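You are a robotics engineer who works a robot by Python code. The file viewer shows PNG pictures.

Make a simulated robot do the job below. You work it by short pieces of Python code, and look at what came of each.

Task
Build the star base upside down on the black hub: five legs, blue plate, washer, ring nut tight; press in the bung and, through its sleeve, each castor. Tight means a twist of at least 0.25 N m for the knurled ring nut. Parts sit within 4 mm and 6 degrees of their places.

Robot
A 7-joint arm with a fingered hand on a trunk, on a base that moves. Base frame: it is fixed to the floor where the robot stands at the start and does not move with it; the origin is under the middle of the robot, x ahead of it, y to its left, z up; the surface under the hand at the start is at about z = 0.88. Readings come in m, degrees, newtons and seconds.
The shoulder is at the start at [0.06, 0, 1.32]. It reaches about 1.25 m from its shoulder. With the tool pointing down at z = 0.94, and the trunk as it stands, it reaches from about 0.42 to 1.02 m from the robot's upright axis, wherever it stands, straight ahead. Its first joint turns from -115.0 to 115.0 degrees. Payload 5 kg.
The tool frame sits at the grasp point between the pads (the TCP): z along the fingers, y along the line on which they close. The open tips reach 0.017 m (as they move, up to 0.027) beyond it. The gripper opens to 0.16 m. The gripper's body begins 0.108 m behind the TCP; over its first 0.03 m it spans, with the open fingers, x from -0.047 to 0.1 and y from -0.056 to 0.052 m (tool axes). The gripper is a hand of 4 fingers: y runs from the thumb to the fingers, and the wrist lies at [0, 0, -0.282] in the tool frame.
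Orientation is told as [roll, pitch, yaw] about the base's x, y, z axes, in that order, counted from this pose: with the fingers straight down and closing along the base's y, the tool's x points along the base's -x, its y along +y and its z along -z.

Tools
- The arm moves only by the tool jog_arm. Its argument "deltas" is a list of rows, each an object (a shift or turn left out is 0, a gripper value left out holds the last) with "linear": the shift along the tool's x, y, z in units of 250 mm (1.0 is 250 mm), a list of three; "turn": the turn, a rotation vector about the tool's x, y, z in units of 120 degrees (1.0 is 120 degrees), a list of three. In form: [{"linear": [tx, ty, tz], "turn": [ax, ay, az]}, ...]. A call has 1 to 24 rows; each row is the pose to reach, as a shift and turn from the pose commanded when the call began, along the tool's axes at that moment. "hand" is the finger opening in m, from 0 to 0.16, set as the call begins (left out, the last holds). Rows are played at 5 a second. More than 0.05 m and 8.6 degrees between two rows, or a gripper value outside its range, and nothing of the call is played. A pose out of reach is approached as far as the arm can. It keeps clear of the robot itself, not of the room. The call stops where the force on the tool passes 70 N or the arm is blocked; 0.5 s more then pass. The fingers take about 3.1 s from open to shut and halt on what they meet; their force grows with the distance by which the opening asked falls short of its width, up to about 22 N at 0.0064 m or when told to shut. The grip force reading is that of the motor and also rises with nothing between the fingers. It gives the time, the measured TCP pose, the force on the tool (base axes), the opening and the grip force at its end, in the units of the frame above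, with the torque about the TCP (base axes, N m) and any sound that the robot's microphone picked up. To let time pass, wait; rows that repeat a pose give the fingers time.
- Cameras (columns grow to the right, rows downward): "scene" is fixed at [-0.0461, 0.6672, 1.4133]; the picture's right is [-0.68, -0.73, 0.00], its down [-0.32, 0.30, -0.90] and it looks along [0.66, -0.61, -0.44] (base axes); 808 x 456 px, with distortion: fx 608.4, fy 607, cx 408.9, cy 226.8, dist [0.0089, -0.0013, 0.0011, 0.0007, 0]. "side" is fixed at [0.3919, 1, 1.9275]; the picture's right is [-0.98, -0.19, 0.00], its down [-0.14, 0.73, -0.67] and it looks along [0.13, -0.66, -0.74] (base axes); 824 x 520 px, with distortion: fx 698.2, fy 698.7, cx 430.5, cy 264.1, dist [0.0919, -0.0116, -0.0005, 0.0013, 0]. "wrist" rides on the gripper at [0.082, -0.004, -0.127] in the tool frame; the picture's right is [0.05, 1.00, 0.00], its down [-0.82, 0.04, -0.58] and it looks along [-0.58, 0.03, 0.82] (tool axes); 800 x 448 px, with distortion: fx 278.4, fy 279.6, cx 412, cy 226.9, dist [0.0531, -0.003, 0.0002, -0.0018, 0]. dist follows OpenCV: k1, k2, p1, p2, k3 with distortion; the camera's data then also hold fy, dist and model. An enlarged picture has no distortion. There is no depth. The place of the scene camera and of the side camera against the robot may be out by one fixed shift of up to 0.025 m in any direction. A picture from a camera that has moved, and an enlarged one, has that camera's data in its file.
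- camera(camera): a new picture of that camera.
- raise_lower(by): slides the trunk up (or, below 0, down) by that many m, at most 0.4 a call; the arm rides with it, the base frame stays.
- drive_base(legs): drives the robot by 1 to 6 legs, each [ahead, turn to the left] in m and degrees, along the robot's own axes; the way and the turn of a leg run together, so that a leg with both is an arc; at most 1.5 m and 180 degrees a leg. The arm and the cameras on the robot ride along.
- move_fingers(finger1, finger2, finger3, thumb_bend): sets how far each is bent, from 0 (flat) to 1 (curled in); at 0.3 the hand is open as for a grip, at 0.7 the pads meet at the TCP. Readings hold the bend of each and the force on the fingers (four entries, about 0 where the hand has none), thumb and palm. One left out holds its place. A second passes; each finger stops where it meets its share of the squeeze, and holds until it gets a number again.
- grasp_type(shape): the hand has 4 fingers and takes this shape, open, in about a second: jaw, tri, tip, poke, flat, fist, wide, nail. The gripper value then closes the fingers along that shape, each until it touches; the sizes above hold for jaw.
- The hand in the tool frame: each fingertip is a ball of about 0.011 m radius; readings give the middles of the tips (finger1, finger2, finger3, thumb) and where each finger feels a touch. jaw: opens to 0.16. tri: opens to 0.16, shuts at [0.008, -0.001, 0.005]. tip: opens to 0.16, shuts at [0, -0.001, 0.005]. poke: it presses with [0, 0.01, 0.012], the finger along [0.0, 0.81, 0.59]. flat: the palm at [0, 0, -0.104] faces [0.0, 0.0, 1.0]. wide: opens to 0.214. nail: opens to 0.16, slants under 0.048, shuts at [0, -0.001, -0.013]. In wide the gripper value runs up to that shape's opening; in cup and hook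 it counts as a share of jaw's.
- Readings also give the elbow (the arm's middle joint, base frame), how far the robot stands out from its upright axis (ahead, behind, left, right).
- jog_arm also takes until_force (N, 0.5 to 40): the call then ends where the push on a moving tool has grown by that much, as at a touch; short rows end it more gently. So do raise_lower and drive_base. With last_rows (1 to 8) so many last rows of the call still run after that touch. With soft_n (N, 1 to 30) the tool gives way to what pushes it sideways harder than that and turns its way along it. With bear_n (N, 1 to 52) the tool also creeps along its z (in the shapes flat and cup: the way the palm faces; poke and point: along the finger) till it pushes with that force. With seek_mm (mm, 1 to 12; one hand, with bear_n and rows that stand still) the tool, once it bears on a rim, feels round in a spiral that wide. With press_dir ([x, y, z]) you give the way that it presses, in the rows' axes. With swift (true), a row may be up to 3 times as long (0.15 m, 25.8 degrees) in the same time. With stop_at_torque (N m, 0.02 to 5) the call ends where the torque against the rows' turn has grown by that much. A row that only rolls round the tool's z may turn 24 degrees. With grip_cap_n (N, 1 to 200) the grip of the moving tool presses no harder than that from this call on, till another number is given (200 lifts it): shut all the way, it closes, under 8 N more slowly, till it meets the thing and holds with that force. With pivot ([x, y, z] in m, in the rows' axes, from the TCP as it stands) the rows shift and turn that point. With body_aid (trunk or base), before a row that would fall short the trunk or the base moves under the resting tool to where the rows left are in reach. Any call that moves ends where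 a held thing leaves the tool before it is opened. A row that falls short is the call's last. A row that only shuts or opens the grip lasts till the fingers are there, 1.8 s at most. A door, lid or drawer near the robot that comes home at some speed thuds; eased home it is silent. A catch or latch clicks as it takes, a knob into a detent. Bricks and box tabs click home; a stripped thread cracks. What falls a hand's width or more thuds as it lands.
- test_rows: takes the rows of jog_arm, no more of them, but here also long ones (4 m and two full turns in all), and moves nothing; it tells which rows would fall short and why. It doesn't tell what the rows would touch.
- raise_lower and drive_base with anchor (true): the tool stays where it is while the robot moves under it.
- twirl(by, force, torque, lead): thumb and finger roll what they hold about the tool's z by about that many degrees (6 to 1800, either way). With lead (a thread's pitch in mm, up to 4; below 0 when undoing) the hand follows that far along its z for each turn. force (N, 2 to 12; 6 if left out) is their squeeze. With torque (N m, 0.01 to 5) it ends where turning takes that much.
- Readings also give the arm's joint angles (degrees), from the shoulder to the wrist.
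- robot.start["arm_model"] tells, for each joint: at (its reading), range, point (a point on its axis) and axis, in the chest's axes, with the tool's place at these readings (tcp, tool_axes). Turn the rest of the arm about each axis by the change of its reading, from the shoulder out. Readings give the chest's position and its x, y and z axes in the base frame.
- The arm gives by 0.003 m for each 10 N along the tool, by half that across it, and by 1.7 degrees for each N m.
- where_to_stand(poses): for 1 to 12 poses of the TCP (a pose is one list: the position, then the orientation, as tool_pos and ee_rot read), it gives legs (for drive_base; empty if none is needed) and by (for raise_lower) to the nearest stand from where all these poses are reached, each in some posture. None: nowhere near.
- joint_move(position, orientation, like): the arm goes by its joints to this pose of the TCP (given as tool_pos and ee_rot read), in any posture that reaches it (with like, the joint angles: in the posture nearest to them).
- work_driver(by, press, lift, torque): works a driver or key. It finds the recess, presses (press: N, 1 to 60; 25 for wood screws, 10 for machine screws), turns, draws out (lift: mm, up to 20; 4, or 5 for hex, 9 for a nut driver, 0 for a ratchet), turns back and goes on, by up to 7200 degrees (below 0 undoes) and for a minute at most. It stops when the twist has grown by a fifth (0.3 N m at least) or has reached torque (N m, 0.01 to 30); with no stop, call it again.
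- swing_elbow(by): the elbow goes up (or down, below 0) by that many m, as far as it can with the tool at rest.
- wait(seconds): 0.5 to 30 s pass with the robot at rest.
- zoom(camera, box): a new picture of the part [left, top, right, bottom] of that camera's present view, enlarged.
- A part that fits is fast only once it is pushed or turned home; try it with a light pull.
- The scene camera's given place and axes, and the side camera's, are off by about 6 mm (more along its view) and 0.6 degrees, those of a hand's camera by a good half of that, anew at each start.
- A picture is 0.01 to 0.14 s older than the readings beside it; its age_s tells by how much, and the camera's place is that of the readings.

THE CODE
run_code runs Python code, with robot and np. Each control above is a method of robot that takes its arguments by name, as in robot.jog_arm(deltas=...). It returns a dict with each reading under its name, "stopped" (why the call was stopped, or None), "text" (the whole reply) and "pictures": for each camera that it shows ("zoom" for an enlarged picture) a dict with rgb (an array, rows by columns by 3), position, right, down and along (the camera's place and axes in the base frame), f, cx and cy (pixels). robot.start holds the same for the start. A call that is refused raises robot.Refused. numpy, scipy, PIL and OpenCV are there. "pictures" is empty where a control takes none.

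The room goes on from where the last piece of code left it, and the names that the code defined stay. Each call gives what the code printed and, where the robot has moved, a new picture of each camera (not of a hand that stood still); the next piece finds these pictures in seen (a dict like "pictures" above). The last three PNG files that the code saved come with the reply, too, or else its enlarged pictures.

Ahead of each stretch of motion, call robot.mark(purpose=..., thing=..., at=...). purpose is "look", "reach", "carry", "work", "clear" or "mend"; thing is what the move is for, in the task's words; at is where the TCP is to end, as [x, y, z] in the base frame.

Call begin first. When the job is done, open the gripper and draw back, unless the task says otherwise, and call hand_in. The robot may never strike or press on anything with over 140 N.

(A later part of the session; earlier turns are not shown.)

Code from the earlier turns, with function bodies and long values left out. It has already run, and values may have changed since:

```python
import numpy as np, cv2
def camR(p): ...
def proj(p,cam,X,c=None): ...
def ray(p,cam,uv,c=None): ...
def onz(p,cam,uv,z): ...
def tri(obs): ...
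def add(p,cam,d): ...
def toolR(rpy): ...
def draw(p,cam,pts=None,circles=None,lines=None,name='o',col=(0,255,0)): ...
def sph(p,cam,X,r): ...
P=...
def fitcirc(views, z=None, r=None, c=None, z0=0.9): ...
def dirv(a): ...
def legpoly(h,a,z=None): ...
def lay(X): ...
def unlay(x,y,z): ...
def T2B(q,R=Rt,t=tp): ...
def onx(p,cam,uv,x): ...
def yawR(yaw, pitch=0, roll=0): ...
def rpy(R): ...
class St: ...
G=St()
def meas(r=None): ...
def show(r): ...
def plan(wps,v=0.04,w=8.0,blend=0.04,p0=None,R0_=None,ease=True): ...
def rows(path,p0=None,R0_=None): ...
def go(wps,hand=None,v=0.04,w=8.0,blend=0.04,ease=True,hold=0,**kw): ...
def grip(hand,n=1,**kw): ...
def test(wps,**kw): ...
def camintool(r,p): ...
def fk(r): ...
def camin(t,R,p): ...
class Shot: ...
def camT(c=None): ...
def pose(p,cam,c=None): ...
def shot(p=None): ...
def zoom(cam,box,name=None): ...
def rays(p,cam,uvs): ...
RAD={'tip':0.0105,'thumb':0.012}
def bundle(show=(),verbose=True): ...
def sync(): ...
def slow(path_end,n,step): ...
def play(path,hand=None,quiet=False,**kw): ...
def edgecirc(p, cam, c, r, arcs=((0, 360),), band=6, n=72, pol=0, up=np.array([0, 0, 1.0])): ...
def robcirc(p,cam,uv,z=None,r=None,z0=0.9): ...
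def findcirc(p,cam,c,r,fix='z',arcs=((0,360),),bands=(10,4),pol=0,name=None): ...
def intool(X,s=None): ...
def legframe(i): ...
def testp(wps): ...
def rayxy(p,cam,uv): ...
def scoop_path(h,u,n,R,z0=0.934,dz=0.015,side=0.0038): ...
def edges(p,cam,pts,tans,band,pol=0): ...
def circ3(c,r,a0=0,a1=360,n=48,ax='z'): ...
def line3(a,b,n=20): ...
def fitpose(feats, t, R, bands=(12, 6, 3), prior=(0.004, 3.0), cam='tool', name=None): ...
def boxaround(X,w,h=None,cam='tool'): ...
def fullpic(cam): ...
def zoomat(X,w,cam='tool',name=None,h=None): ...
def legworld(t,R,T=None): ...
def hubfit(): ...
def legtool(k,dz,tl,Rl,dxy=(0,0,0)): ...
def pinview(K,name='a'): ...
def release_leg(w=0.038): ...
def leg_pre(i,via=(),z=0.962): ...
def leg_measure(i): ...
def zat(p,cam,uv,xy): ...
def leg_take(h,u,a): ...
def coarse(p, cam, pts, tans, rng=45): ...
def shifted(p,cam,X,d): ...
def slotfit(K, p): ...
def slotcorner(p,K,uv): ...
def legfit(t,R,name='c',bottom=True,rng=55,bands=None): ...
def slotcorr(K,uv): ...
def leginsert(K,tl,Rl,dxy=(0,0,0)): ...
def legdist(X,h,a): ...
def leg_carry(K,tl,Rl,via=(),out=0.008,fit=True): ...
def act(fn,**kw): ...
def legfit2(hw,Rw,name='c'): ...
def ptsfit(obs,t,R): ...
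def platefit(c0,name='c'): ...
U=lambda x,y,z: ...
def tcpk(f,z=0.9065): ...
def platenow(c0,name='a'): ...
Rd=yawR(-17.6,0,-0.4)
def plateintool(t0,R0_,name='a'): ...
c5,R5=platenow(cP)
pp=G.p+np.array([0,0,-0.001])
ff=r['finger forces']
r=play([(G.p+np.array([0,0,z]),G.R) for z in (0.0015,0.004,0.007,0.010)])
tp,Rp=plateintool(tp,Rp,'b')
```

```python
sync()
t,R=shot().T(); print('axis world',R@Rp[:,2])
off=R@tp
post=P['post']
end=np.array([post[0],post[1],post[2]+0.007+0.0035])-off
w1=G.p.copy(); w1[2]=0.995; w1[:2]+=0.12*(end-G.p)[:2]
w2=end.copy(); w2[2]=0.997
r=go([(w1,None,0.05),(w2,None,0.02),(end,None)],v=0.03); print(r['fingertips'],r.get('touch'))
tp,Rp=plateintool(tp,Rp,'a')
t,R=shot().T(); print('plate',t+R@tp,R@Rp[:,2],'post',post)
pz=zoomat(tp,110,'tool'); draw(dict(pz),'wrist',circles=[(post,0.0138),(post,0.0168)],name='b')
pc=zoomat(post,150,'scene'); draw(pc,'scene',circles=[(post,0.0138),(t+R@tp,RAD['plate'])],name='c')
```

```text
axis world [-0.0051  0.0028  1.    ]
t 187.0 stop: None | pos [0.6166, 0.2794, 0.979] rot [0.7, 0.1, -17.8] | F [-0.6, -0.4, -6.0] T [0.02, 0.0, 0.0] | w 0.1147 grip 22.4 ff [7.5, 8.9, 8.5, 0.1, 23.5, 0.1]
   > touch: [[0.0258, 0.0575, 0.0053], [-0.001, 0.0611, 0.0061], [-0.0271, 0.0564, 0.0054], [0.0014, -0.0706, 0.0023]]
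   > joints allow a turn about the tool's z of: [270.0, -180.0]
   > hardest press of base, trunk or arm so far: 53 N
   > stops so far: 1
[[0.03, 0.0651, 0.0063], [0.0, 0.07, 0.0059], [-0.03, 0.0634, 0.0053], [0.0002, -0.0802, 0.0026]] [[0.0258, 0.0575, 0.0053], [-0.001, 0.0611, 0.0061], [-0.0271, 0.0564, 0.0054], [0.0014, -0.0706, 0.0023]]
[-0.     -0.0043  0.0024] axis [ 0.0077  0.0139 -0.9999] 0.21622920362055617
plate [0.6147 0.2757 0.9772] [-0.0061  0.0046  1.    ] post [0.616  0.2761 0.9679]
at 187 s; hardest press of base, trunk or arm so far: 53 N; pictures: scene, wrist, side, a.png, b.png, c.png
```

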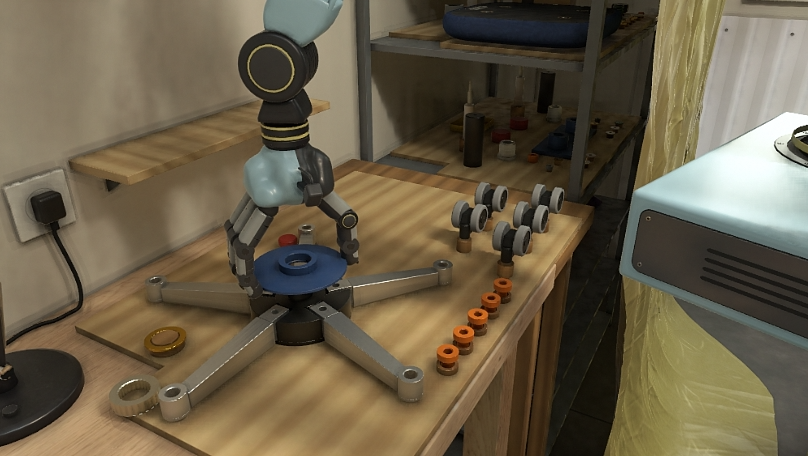

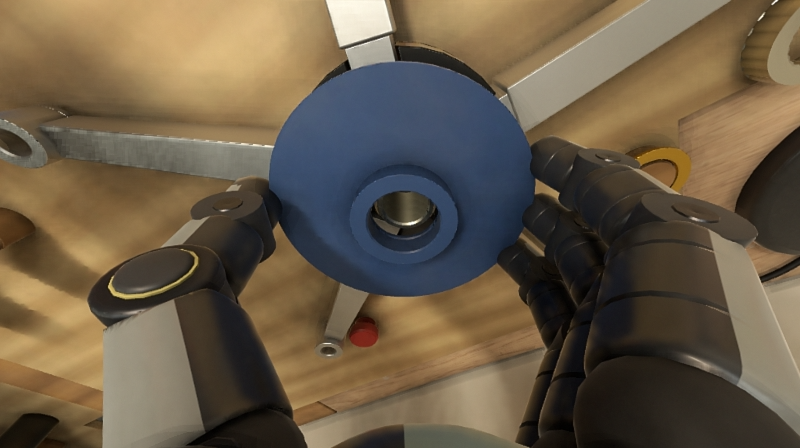

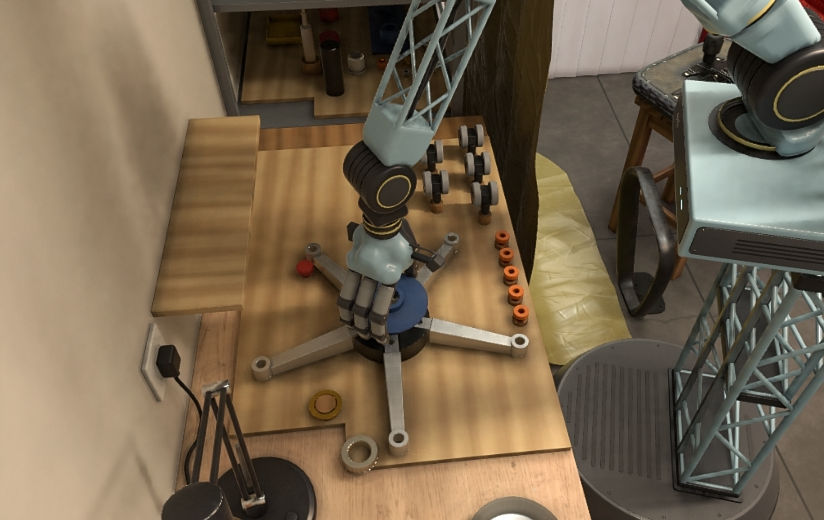

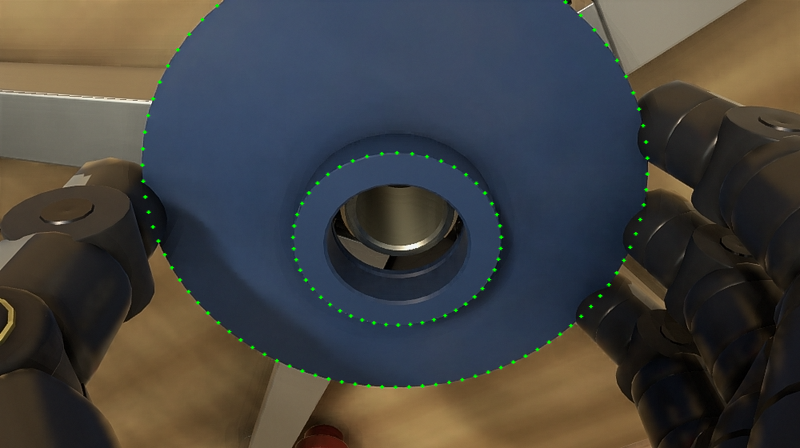

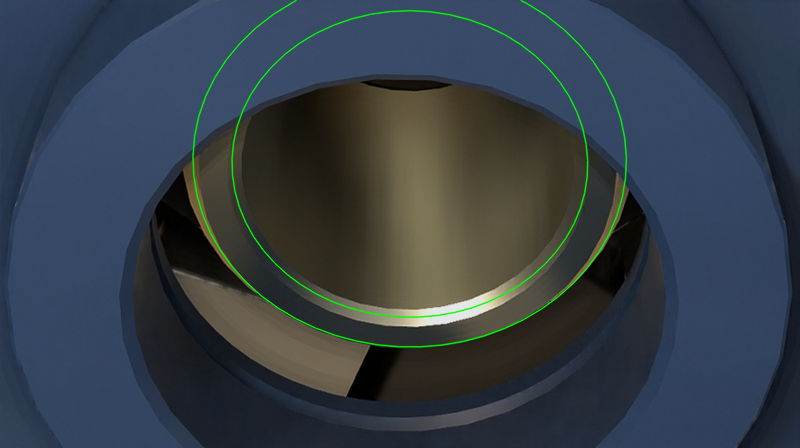

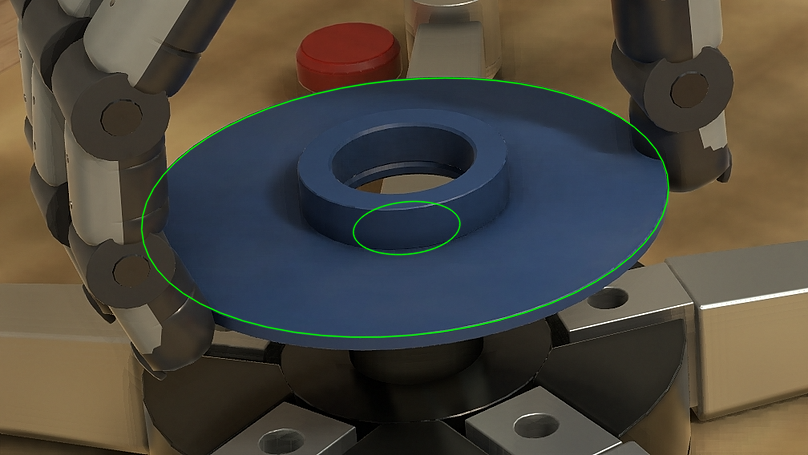

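```python
sync(); d=np.array([0.0012,0.0002,0])
path=[(G.p+d*min(1,(i+1)/2)+np.array([0,0,-z]),G.R) for i,z in enumerate([0.001,0.0025,0.004,0.006,0.008,0.010,0.013,0.016,0.019,0.022,0.0245,0.0265,0.028])]
r=play(path,until_force=3.5); print(r['fingertips'],r.get('touch'))
tp,Rp=plateintool(tp,Rp,'a')
t,R=shot().T(); print('plate',t+R@tp,R@Rp[:,2],'post',post)
pc=zoomat(post,150,'scene','c')
```

```text
t 189.1 stop: stopped in row 8: the force on the tool changed by as much as was asked; the commanded pose now lies on the row's line, as far along as the tool got | pos [0.6184, 0.2799, 0.9703] rot [0.7, 0.2, -17.8] | F [-1.6, 0.5, -4.5] T [-0.01, -0.02, -0.02] | w 0.1142 grip 21.9 ff [7.5, 9.0, 8.7, 0.0, 23.9, 0.1]
   > touch: [[0.0258, 0.058, 0.0058], [-0.0014, 0.0618, 0.0059], [-0.0267, 0.0563, 0.0061], [0.001, -0.0707, 0.0018]]
   > joints allow a turn about the tool's z of: [270.0, -180.0]
   > hardest press of base, trunk or arm so far: 53 N
   > stops so far: 1
   > stopped in row 8: the force on the tool changed by as much as was asked; the commanded pose now lies on the row's line, as far along as the tool got
[[0.03, 0.0651, 0.0063], [0.0, 0.07, 0.0059], [-0.03, 0.0634, 0.0053], [0.0002, -0.0802, 0.0026]] [[0.0258, 0.058, 0.0058], [-0.0014, 0.0618, 0.0059], [-0.0267, 0.0563, 0.0061], [0.001, -0.0707, 0.0018]]
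[ 0.0001 -0.0044  0.0023] axis [ 0.006   0.0134 -0.9999] 0.23746296726871097
plate [0.617  0.2757 0.9677] [-0.0042  0.0023  1.    ] post [0.616  0.2761 0.9679]
at 189 s; hardest press of base, trunk or arm so far: 53 N; pictures: scene, wrist, side, a.png, c.png
```

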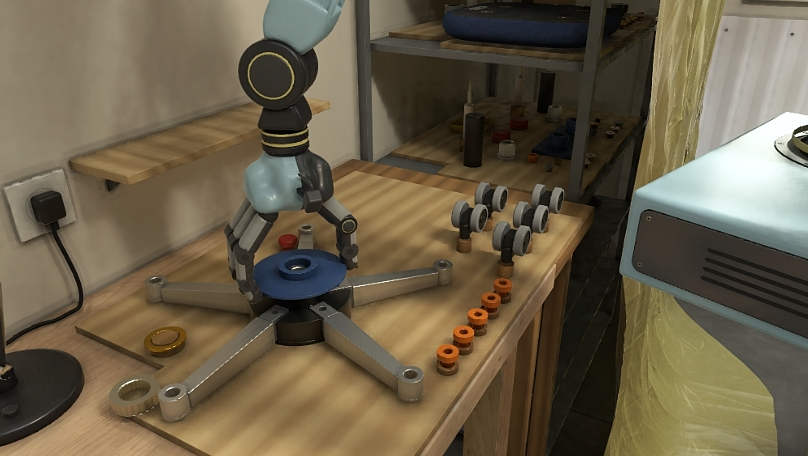

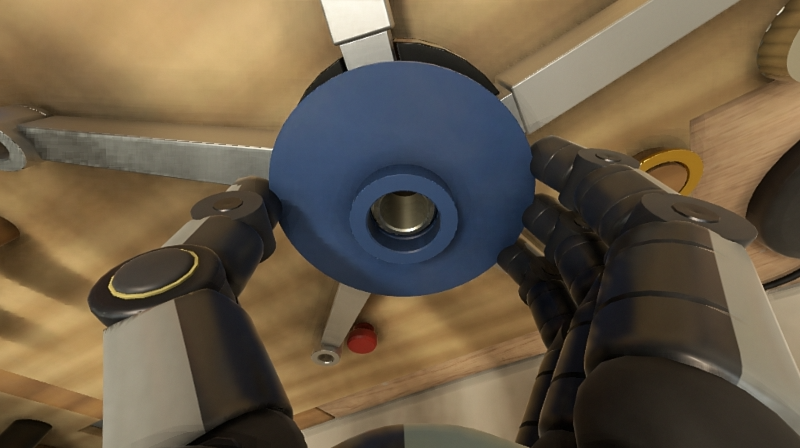

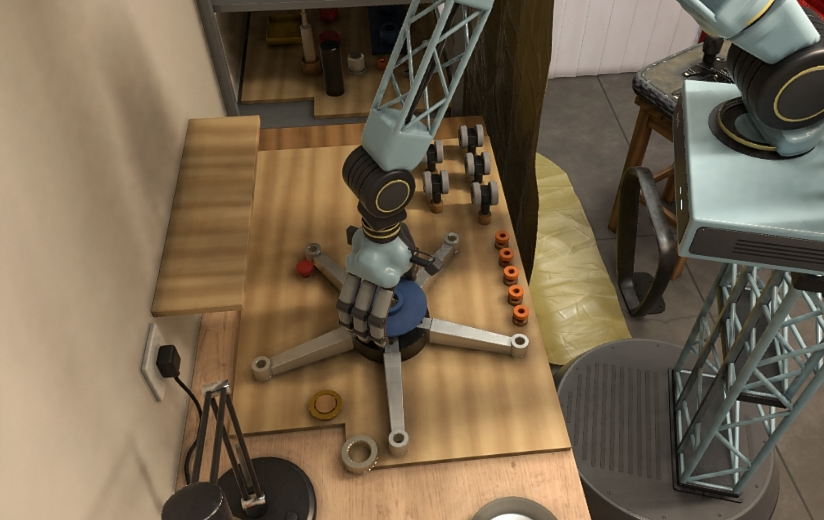

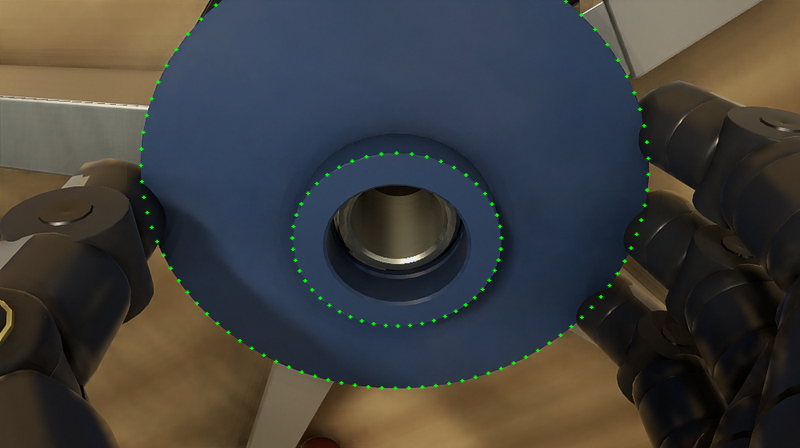

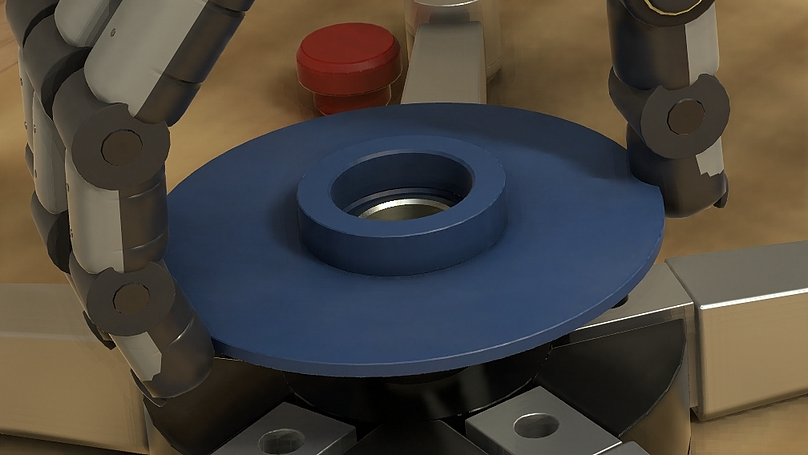

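```python
pz=zoomat(tp,110,'tool'); draw(dict(pz),'wrist',circles=[(post,0.0132),(post,0.0146),(post,0.0168)],name='b')
pz2=zoomat(tp,110,'tool')
im=draw(pz2,'tool',lines=[(circ3([0,0,z],r_,n=90)[0]@Rp.T+tp) for z,r_ in ((0.0124,0.0175),(0.0,0.0175),(-0.0035,0.0175))],name='a')
```

```text
at 189 s; hardest press of base, trunk or arm so far: 53 N; pictures: b.png, a.png
```

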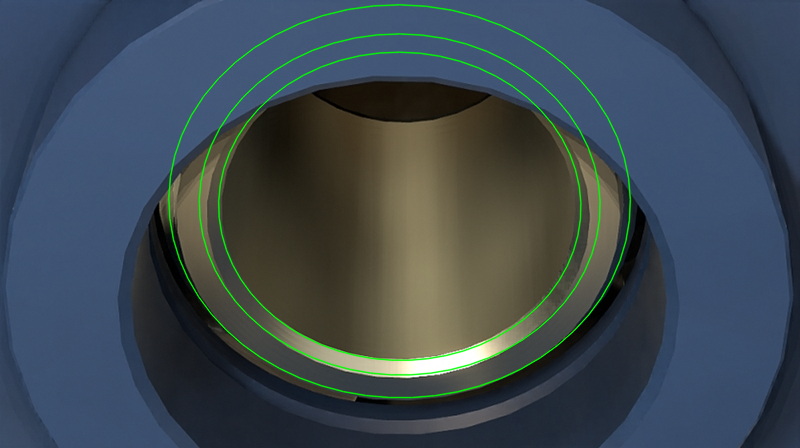

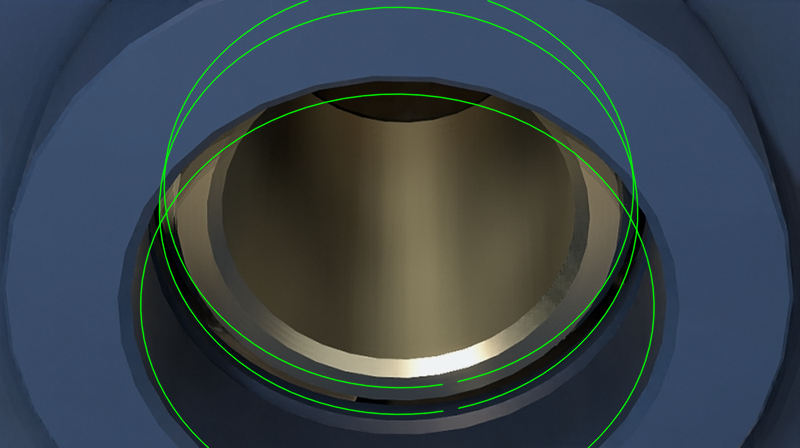

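```python
sync(); G.R=Rd; d=np.array([-0.0009,0.0003,0])
path=[(G.p+d*min(1,(i+1)/1)+np.array([0,0,-z]),G.R) for i,z in enumerate([0.0005,0.002,0.004,0.007,0.010,0.013,0.0155,0.0175,0.0188])]
r=play(path,until_force=5); print(r['fingertips'],r.get('touch'))
tp,Rp=plateintool(tp,Rp,'a')
t,R=shot().T(); print('plate',t+R@tp,R@Rp[:,2],'post',post)
pc=zoomat(post,150,'scene','c')
```

```text
t 191.3 stop: None | pos [0.6168, 0.28, 0.9504] rot [0.8, 0.1, -17.8] | F [1.5, 0.7, -5.1] T [0.03, 0.02, 0.03] | w 0.1142 grip 22.4 ff [7.6, 9.2, 9.3, 0.1, 23.7, 0.1]
   > touch: [[0.0263, 0.0584, 0.0065], [-0.0012, 0.0624, 0.0063], [-0.0269, 0.056, 0.0061], [0.0015, -0.0689, 0.0015]]
   > joints allow a turn about the tool's z of: [270.0, -180.0]
   > hardest press of base, trunk or arm so far: 53 N
   > stops so far: 1
[[0.03, 0.0651, 0.0063], [0.0, 0.07, 0.0059], [-0.03, 0.0634, 0.0053], [0.0002, -0.0802, 0.0026]] [[0.0263, 0.0584, 0.0065], [-0.0012, 0.0624, 0.0063], [-0.0269, 0.056, 0.0061], [0.0015, -0.0689, 0.0015]]
[-0.     -0.0043  0.0024] axis [ 0.0057  0.0128 -0.9999] 0.22699551180884742
plate [0.6154 0.2758 0.9479] [-0.0043  0.002   1.    ] post [0.616  0.2761 0.9679]
at 191 s; hardest press of base, trunk or arm so far: 53 N; pictures: scene, wrist, side, a.png, c.png
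```

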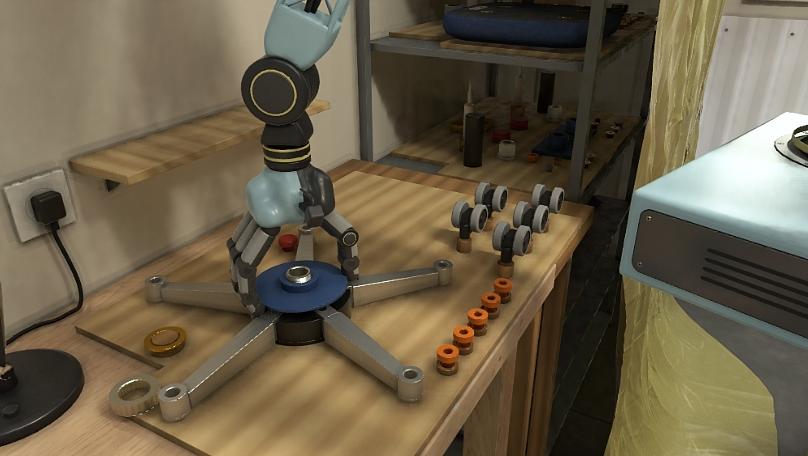

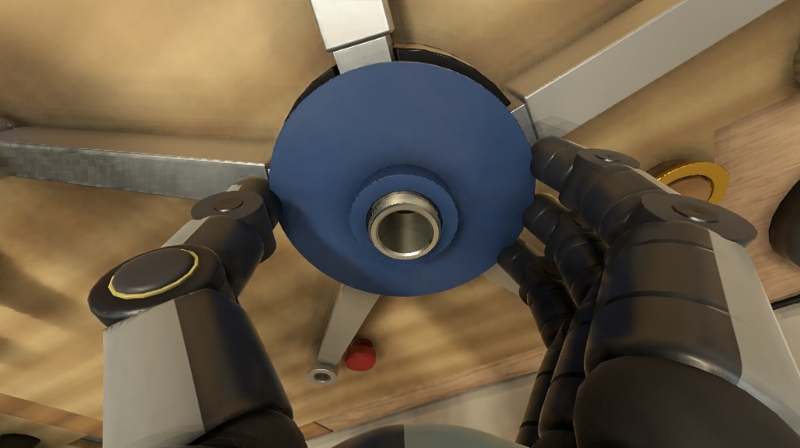

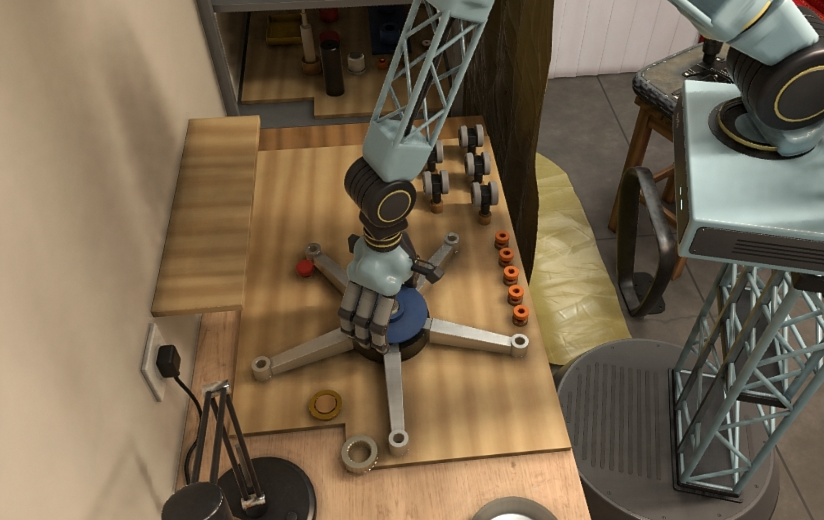

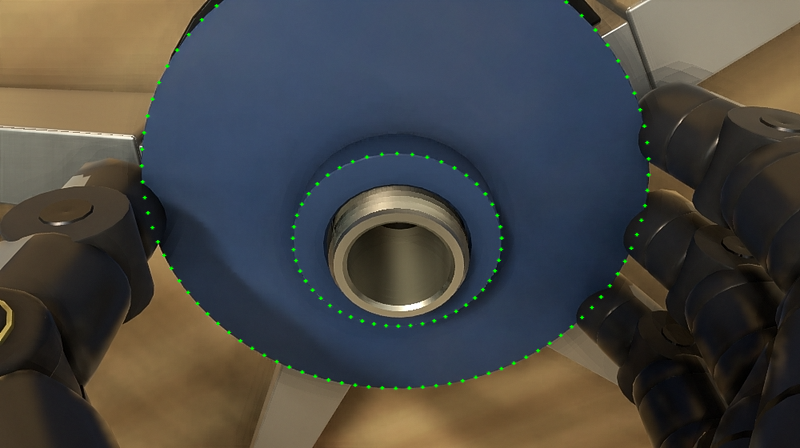

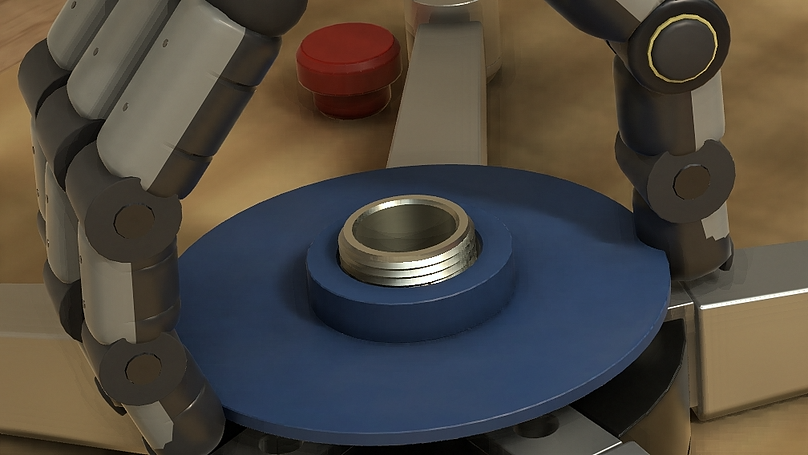

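```python
robot.mark(purpose='clear',thing='blue plate',at=[0.617,0.28,0.96])
sync()
r=play([(G.p+np.array([0,0,z]),G.R) for z in (0,0,0.001,0.004)],hand=0.138); print(r['fingertips'],r.get('touch'))
c6,R6=platenow(np.r_[post[:2],0.9355])
pc=zoomat(post,150,'scene','c')
pc2=zoomat(P['wash'],90,'scene'); draw(pc2,'scene',circles=[(P['wash'],0.0268)],name='b')
```

```text
t 193.6 stop: None | pos [0.6169, 0.2803, 0.9535] rot [0.7, 0.1, -17.8] | F [0.2, -0.1, 0.2] T [0.01, 0.01, -0.01] | w 0.1377 grip 0.1 ff [0.1, 0.1, 0.1, 0.0, 0.0, 0.2]
   > joints allow a turn about the tool's z of: [270.0, -180.0]
   > hardest press of base, trunk or arm so far: 53 N
   > stops so far: 1
[[0.0302, 0.0786, 0.0058], [-0.0002, 0.0807, 0.0061], [-0.0301, 0.0796, 0.0063], [0.0008, -0.0831, 0.0039]] None
[0.6164 0.2756 0.9356] [0.6706 0.0787 0.9356] [-0.0364 -0.113  -0.9671] 0.28970473431380306 [-0.0005 -0.004   0.0184]
at 194 s; hardest press of base, trunk or arm so far: 53 N; pictures: scene, wrist, side, a.png, c.png, b.png
```

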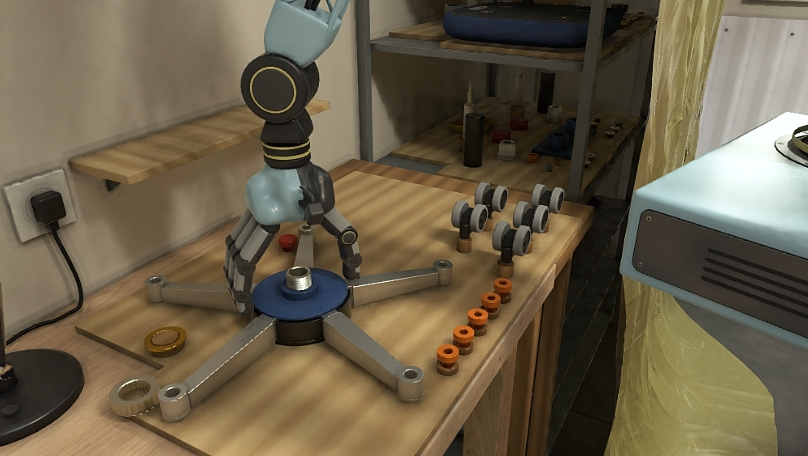

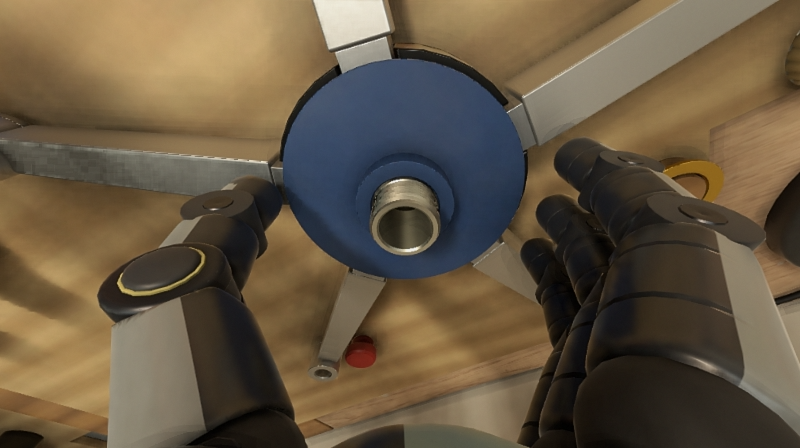

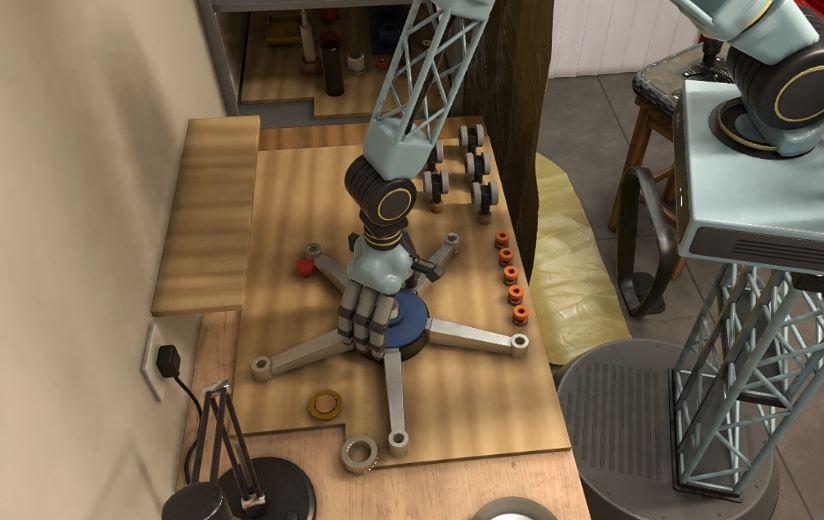

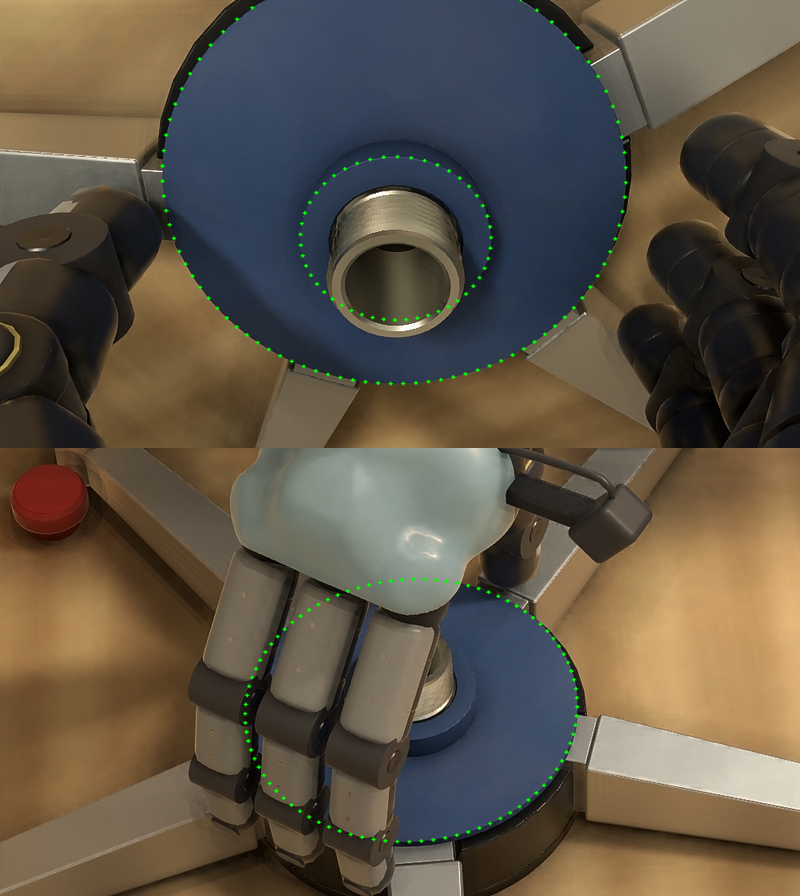

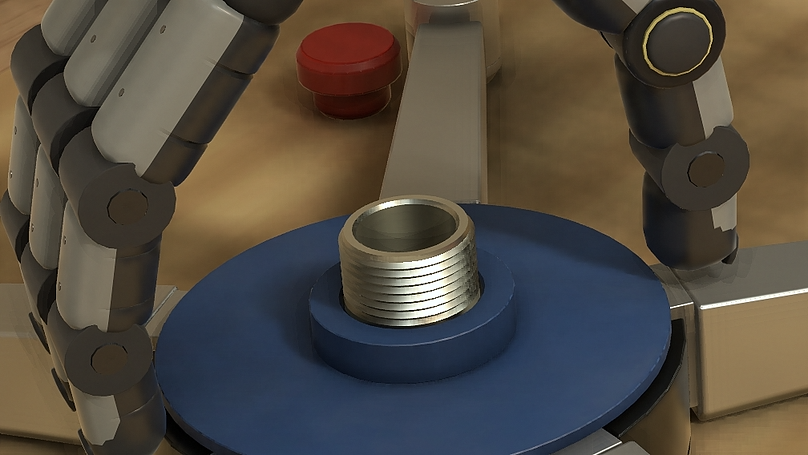

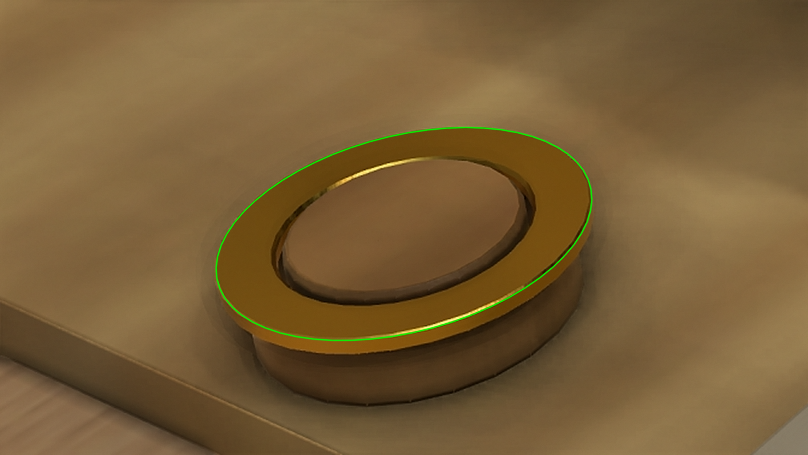

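```python
P['plateS']=c6.copy()
Rw=yawR(-162.6,0,-2.0); uw=dirv(-72.6)
W=P['wash'].copy()
gw=np.r_[(W+0.004*uw)[:2],0.9111]
robot.mark(purpose='reach',thing='washer',at=gw.tolist())
sync()
w1=G.p+np.array([0,0.005,0.05]); w2=gw+np.array([-0.003,-0.01,0.085]); w3=gw+np.array([0,0,0.028])
wps=[(w1,yawR(-30),0.025),(w2,yawR(-152,0,-2),0.035),(w3,Rw)]
testp(wps)
r=go(wps,hand=0.070,v=0.035,w=8.4); print(r['fingertips'],r['joint angles'],r['elbow'])
pw=zoomat(W,200,'wrist'); cw,rw,uv=findcirc(pw,'wrist',W,0.0268,name='a'); print(cw,rw)
cw2,rw2,uv=findcirc(pw,'wrist',W,0.0268,fix='r'); print(cw2,intool(cw2))
```

```text
every row is in reach
fingertips at the last pose, as now bent (base frame): [[0.735, 0.383, 0.938], [0.706, 0.373, 0.938], [0.678, 0.364, 0.938], [0.658, 0.528, 0.935]]
t 198.0 stop: None | pos [0.6817, 0.4469, 0.9395] rot [1.6, 0.1, -162.8] | F [0.5, -0.6, -0.3] T [-0.02, -0.02, 0.01] | w 0.0697 grip 0.0 ff [0.1, 0.0, 0.0, 0.1, 0.1, 0.0]
   > joints allow a turn about the tool's z of: [100.0, -320.0]
   > hardest press of base, trunk or arm so far: 53 N
   > stops so far: 1
[[0.0307, 0.0452, 0.0065], [0.0, 0.0467, 0.0061], [-0.0297, 0.0442, 0.0056], [0.0001, -0.0485, 0.0042]] [-49.9, 59.7, -21.4, 83.5, 25.5, 42.0, 91.9] [0.3615, 0.3333, 1.5383]
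[0.683  0.4513 0.9072] 0.026576386762757694
[0.6824 0.4511 0.9059] [ 0.0017 -0.0055  0.0339]
at 198 s; hardest press of base, trunk or arm so far: 53 N; pictures: scene, wrist, side, a.png
```

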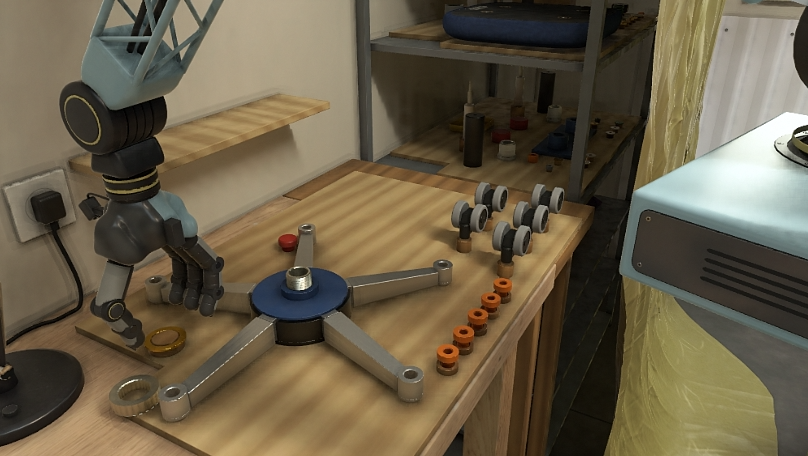

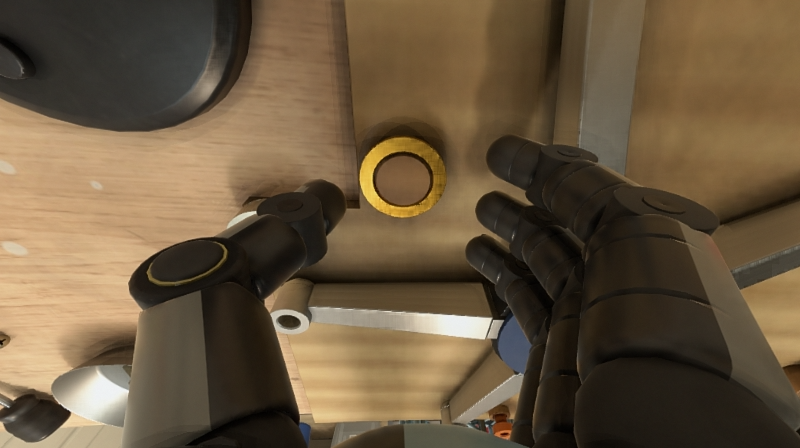

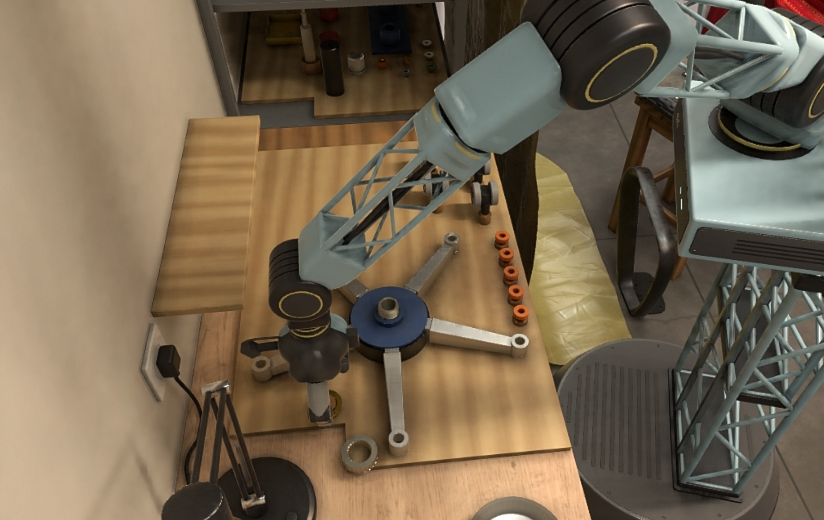

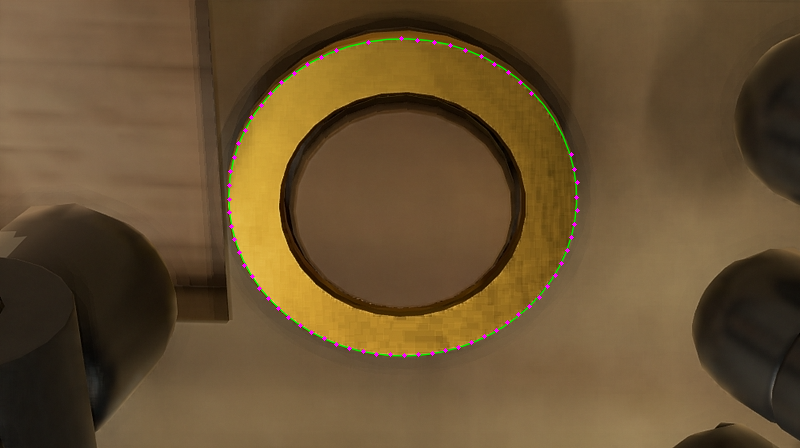

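```python
sync(); Ws=np.array([0.6826,0.4512,0.9068])
gw=np.r_[(Ws+0.004*uw)[:2],0.9108]
path=plan([(gw+[0,0,0.012],Rw,0.004),(gw+[0,0,0.002],Rw)],v=0.006)+[(gw+[0,0,0.001],Rw),(gw,Rw)]
r=play(path,until_force=2.5); print(r['fingertips'],r.get('touch'))
pw=zoomat(Ws,200,'wrist'); cw2,rw2,uv=findcirc(pw,'wrist',Ws,0.0267,fix='r',name='a'); print(cw2,intool(cw2))
t,R=shot().T()
for f in r['fingertips']: print(t+R@np.array(f))
zoomat(Ws,110,'scene','b')
```

```text
t 200.1 stop: None | pos [0.6843, 0.4511, 0.9129] rot [1.6, 0.2, -162.7] | F [-0.5, -0.3, -0.1] T [0.04, -0.01, 0.02] | w 0.0697 grip 0.1 ff [0.0, 0.1, 0.0, 0.0, 0.1, 0.0]
   > joints allow a turn about the tool's z of: [100.0, -320.0]
   > hardest press of base, trunk or arm so far: 53 N
   > stops so far: 1
[[0.0307, 0.0452, 0.0065], [0.0, 0.0467, 0.0061], [-0.0297, 0.0442, 0.0056], [0.0001, -0.0485, 0.0042]] None
[0.6822 0.4522 0.9063] [-0.0009 -0.0028  0.0064]
[0.7267 0.4159 0.9077]
[0.6978 0.4053 0.908 ]
[0.6687 0.3989 0.9084]
[0.6695 0.4962 0.9072]
at 200 s; hardest press of base, trunk or arm so far: 53 N; pictures: scene, wrist, side, a.png, b.png
```

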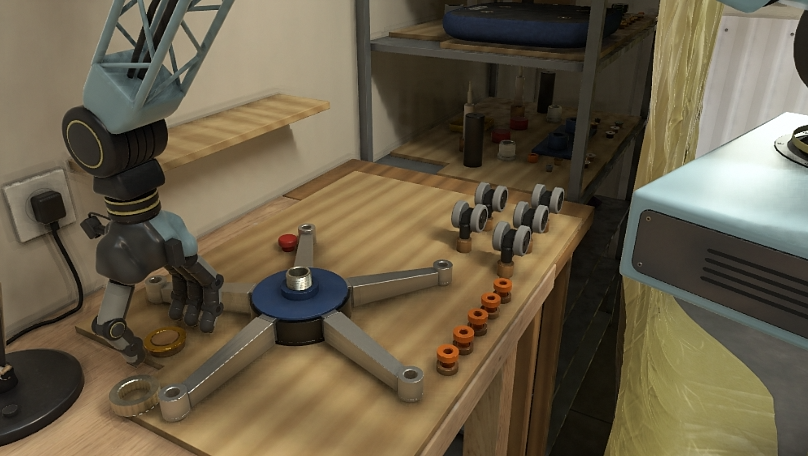

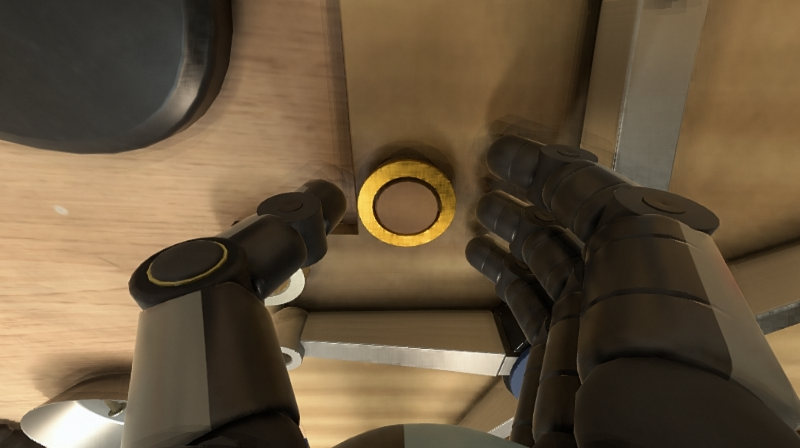

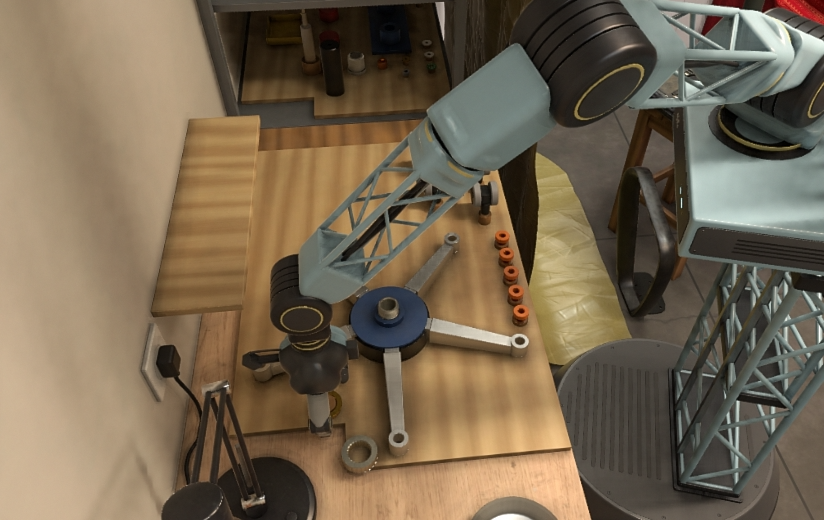

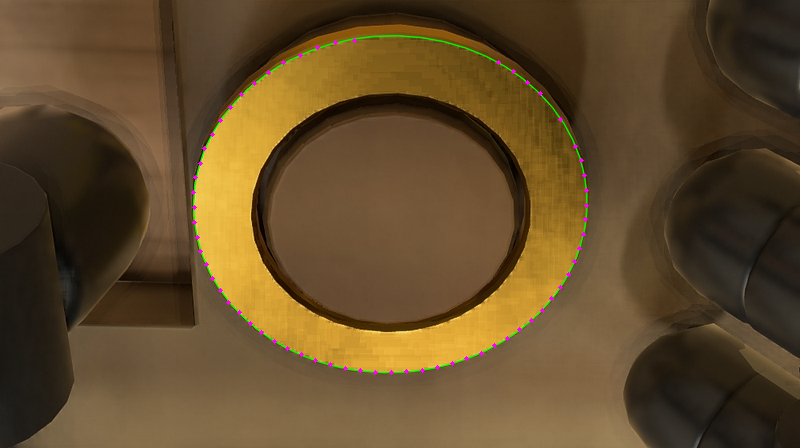

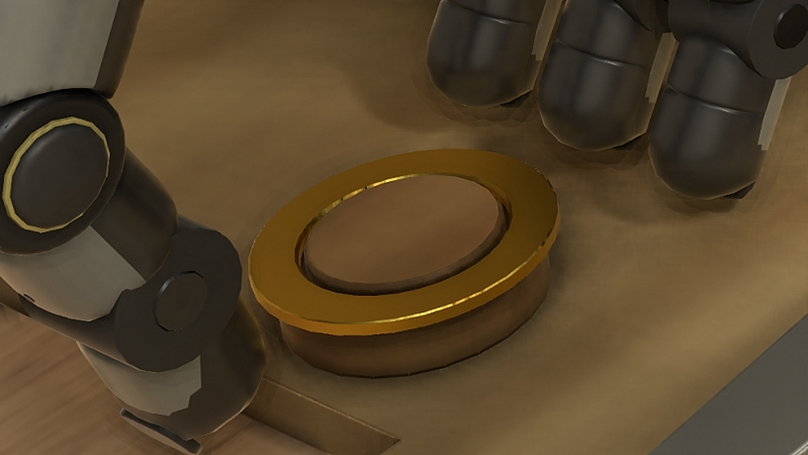

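```python
sync(); d=0.0008*uw-0.0007*G.R[:,0]
r=play([(G.p+d*f+np.array([0,0,-0.0026*f]),Rw) for f in (0.5,0.8,1.0)],until_force=2)
r=grip(0.0,n=1,grip_cap_n=10); print(r['fingertips'],r.get('touch'))
def washintool(t0,R0_,name='a'):
    pw=zoomat(t0,200,'tool')
    F=[(pw,circ3([0,0,0],0.0267,n=60)),(pw,circ3([0,0,0],0.0187,n=48))]
    t,R,rms=fitpose(F,t0.copy(),R0_.copy(),bands=(14,6,3),cam='tool',name=name); print(t,'axis',R[:,2],rms); return t,R
tw,Rwt=washintool(intool(cw2),shot().T()[1].T)
zoomat(Ws,110,'scene','b')
```

```text
t 201.6 stop: stopped in row 3: the force on the tool changed by as much as was asked; the commanded pose now lies on the row's line, as far along as the tool got | pos [0.6841, 0.45, 0.9096] rot [1.7, 0.2, -162.7] | F [-0.1, 0.2, 0.3] T [-0.05, 0.0, 0.01] | w 0.0697 grip 0.0 ff [0.2, 0.1, 0.5, 0.0, 0.1, 0.0]
   > touch: [-, -, [-0.0325, 0.0453, 0.0193], -]
   > joints allow a turn about the tool's z of: [100.0, -320.0]
   > hardest press of base, trunk or arm so far: 53 N
   > stops so far: 1
   > stopped in row 3: the force on the tool changed by as much as was asked; the commanded pose now lies on the row's line, as far along as the tool got
t 203.1 stop: None | pos [0.6841, 0.4502, 0.91] rot [1.7, 0.2, -162.7] | F [-0.2, 1.4, 2.2] T [-0.05, 0.0, 0.01] | w 0.048 grip 0.0 ff [0.0, 1.8, 0.1, 0.0, 0.3, 0.0]
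   > mean force: [0.04, -0.14, 1.27]
   > touch: [-, [-0.0012, 0.0316, 0.0164], -, -]
   > joints allow a turn about the tool's z of: [100.0, -320.0]
   > hardest press of base, trunk or arm so far: 53 N
   > stops so far: 1
[[0.0297, 0.0287, 0.0058], [0.0005, 0.0346, 0.0055], [-0.0304, 0.0285, 0.0062], [0.0003, -0.0401, 0.0047]] [None, [-0.0012, 0.0316, 0.0164], None, None]
[-0.0003 -0.0018  0.0026] axis [ 0.0081  0.0368 -0.9993] 0.780395972561118
at 203 s; hardest press of base, trunk or arm so far: 53 N; pictures: scene, wrist, side, a.png, b.png
```

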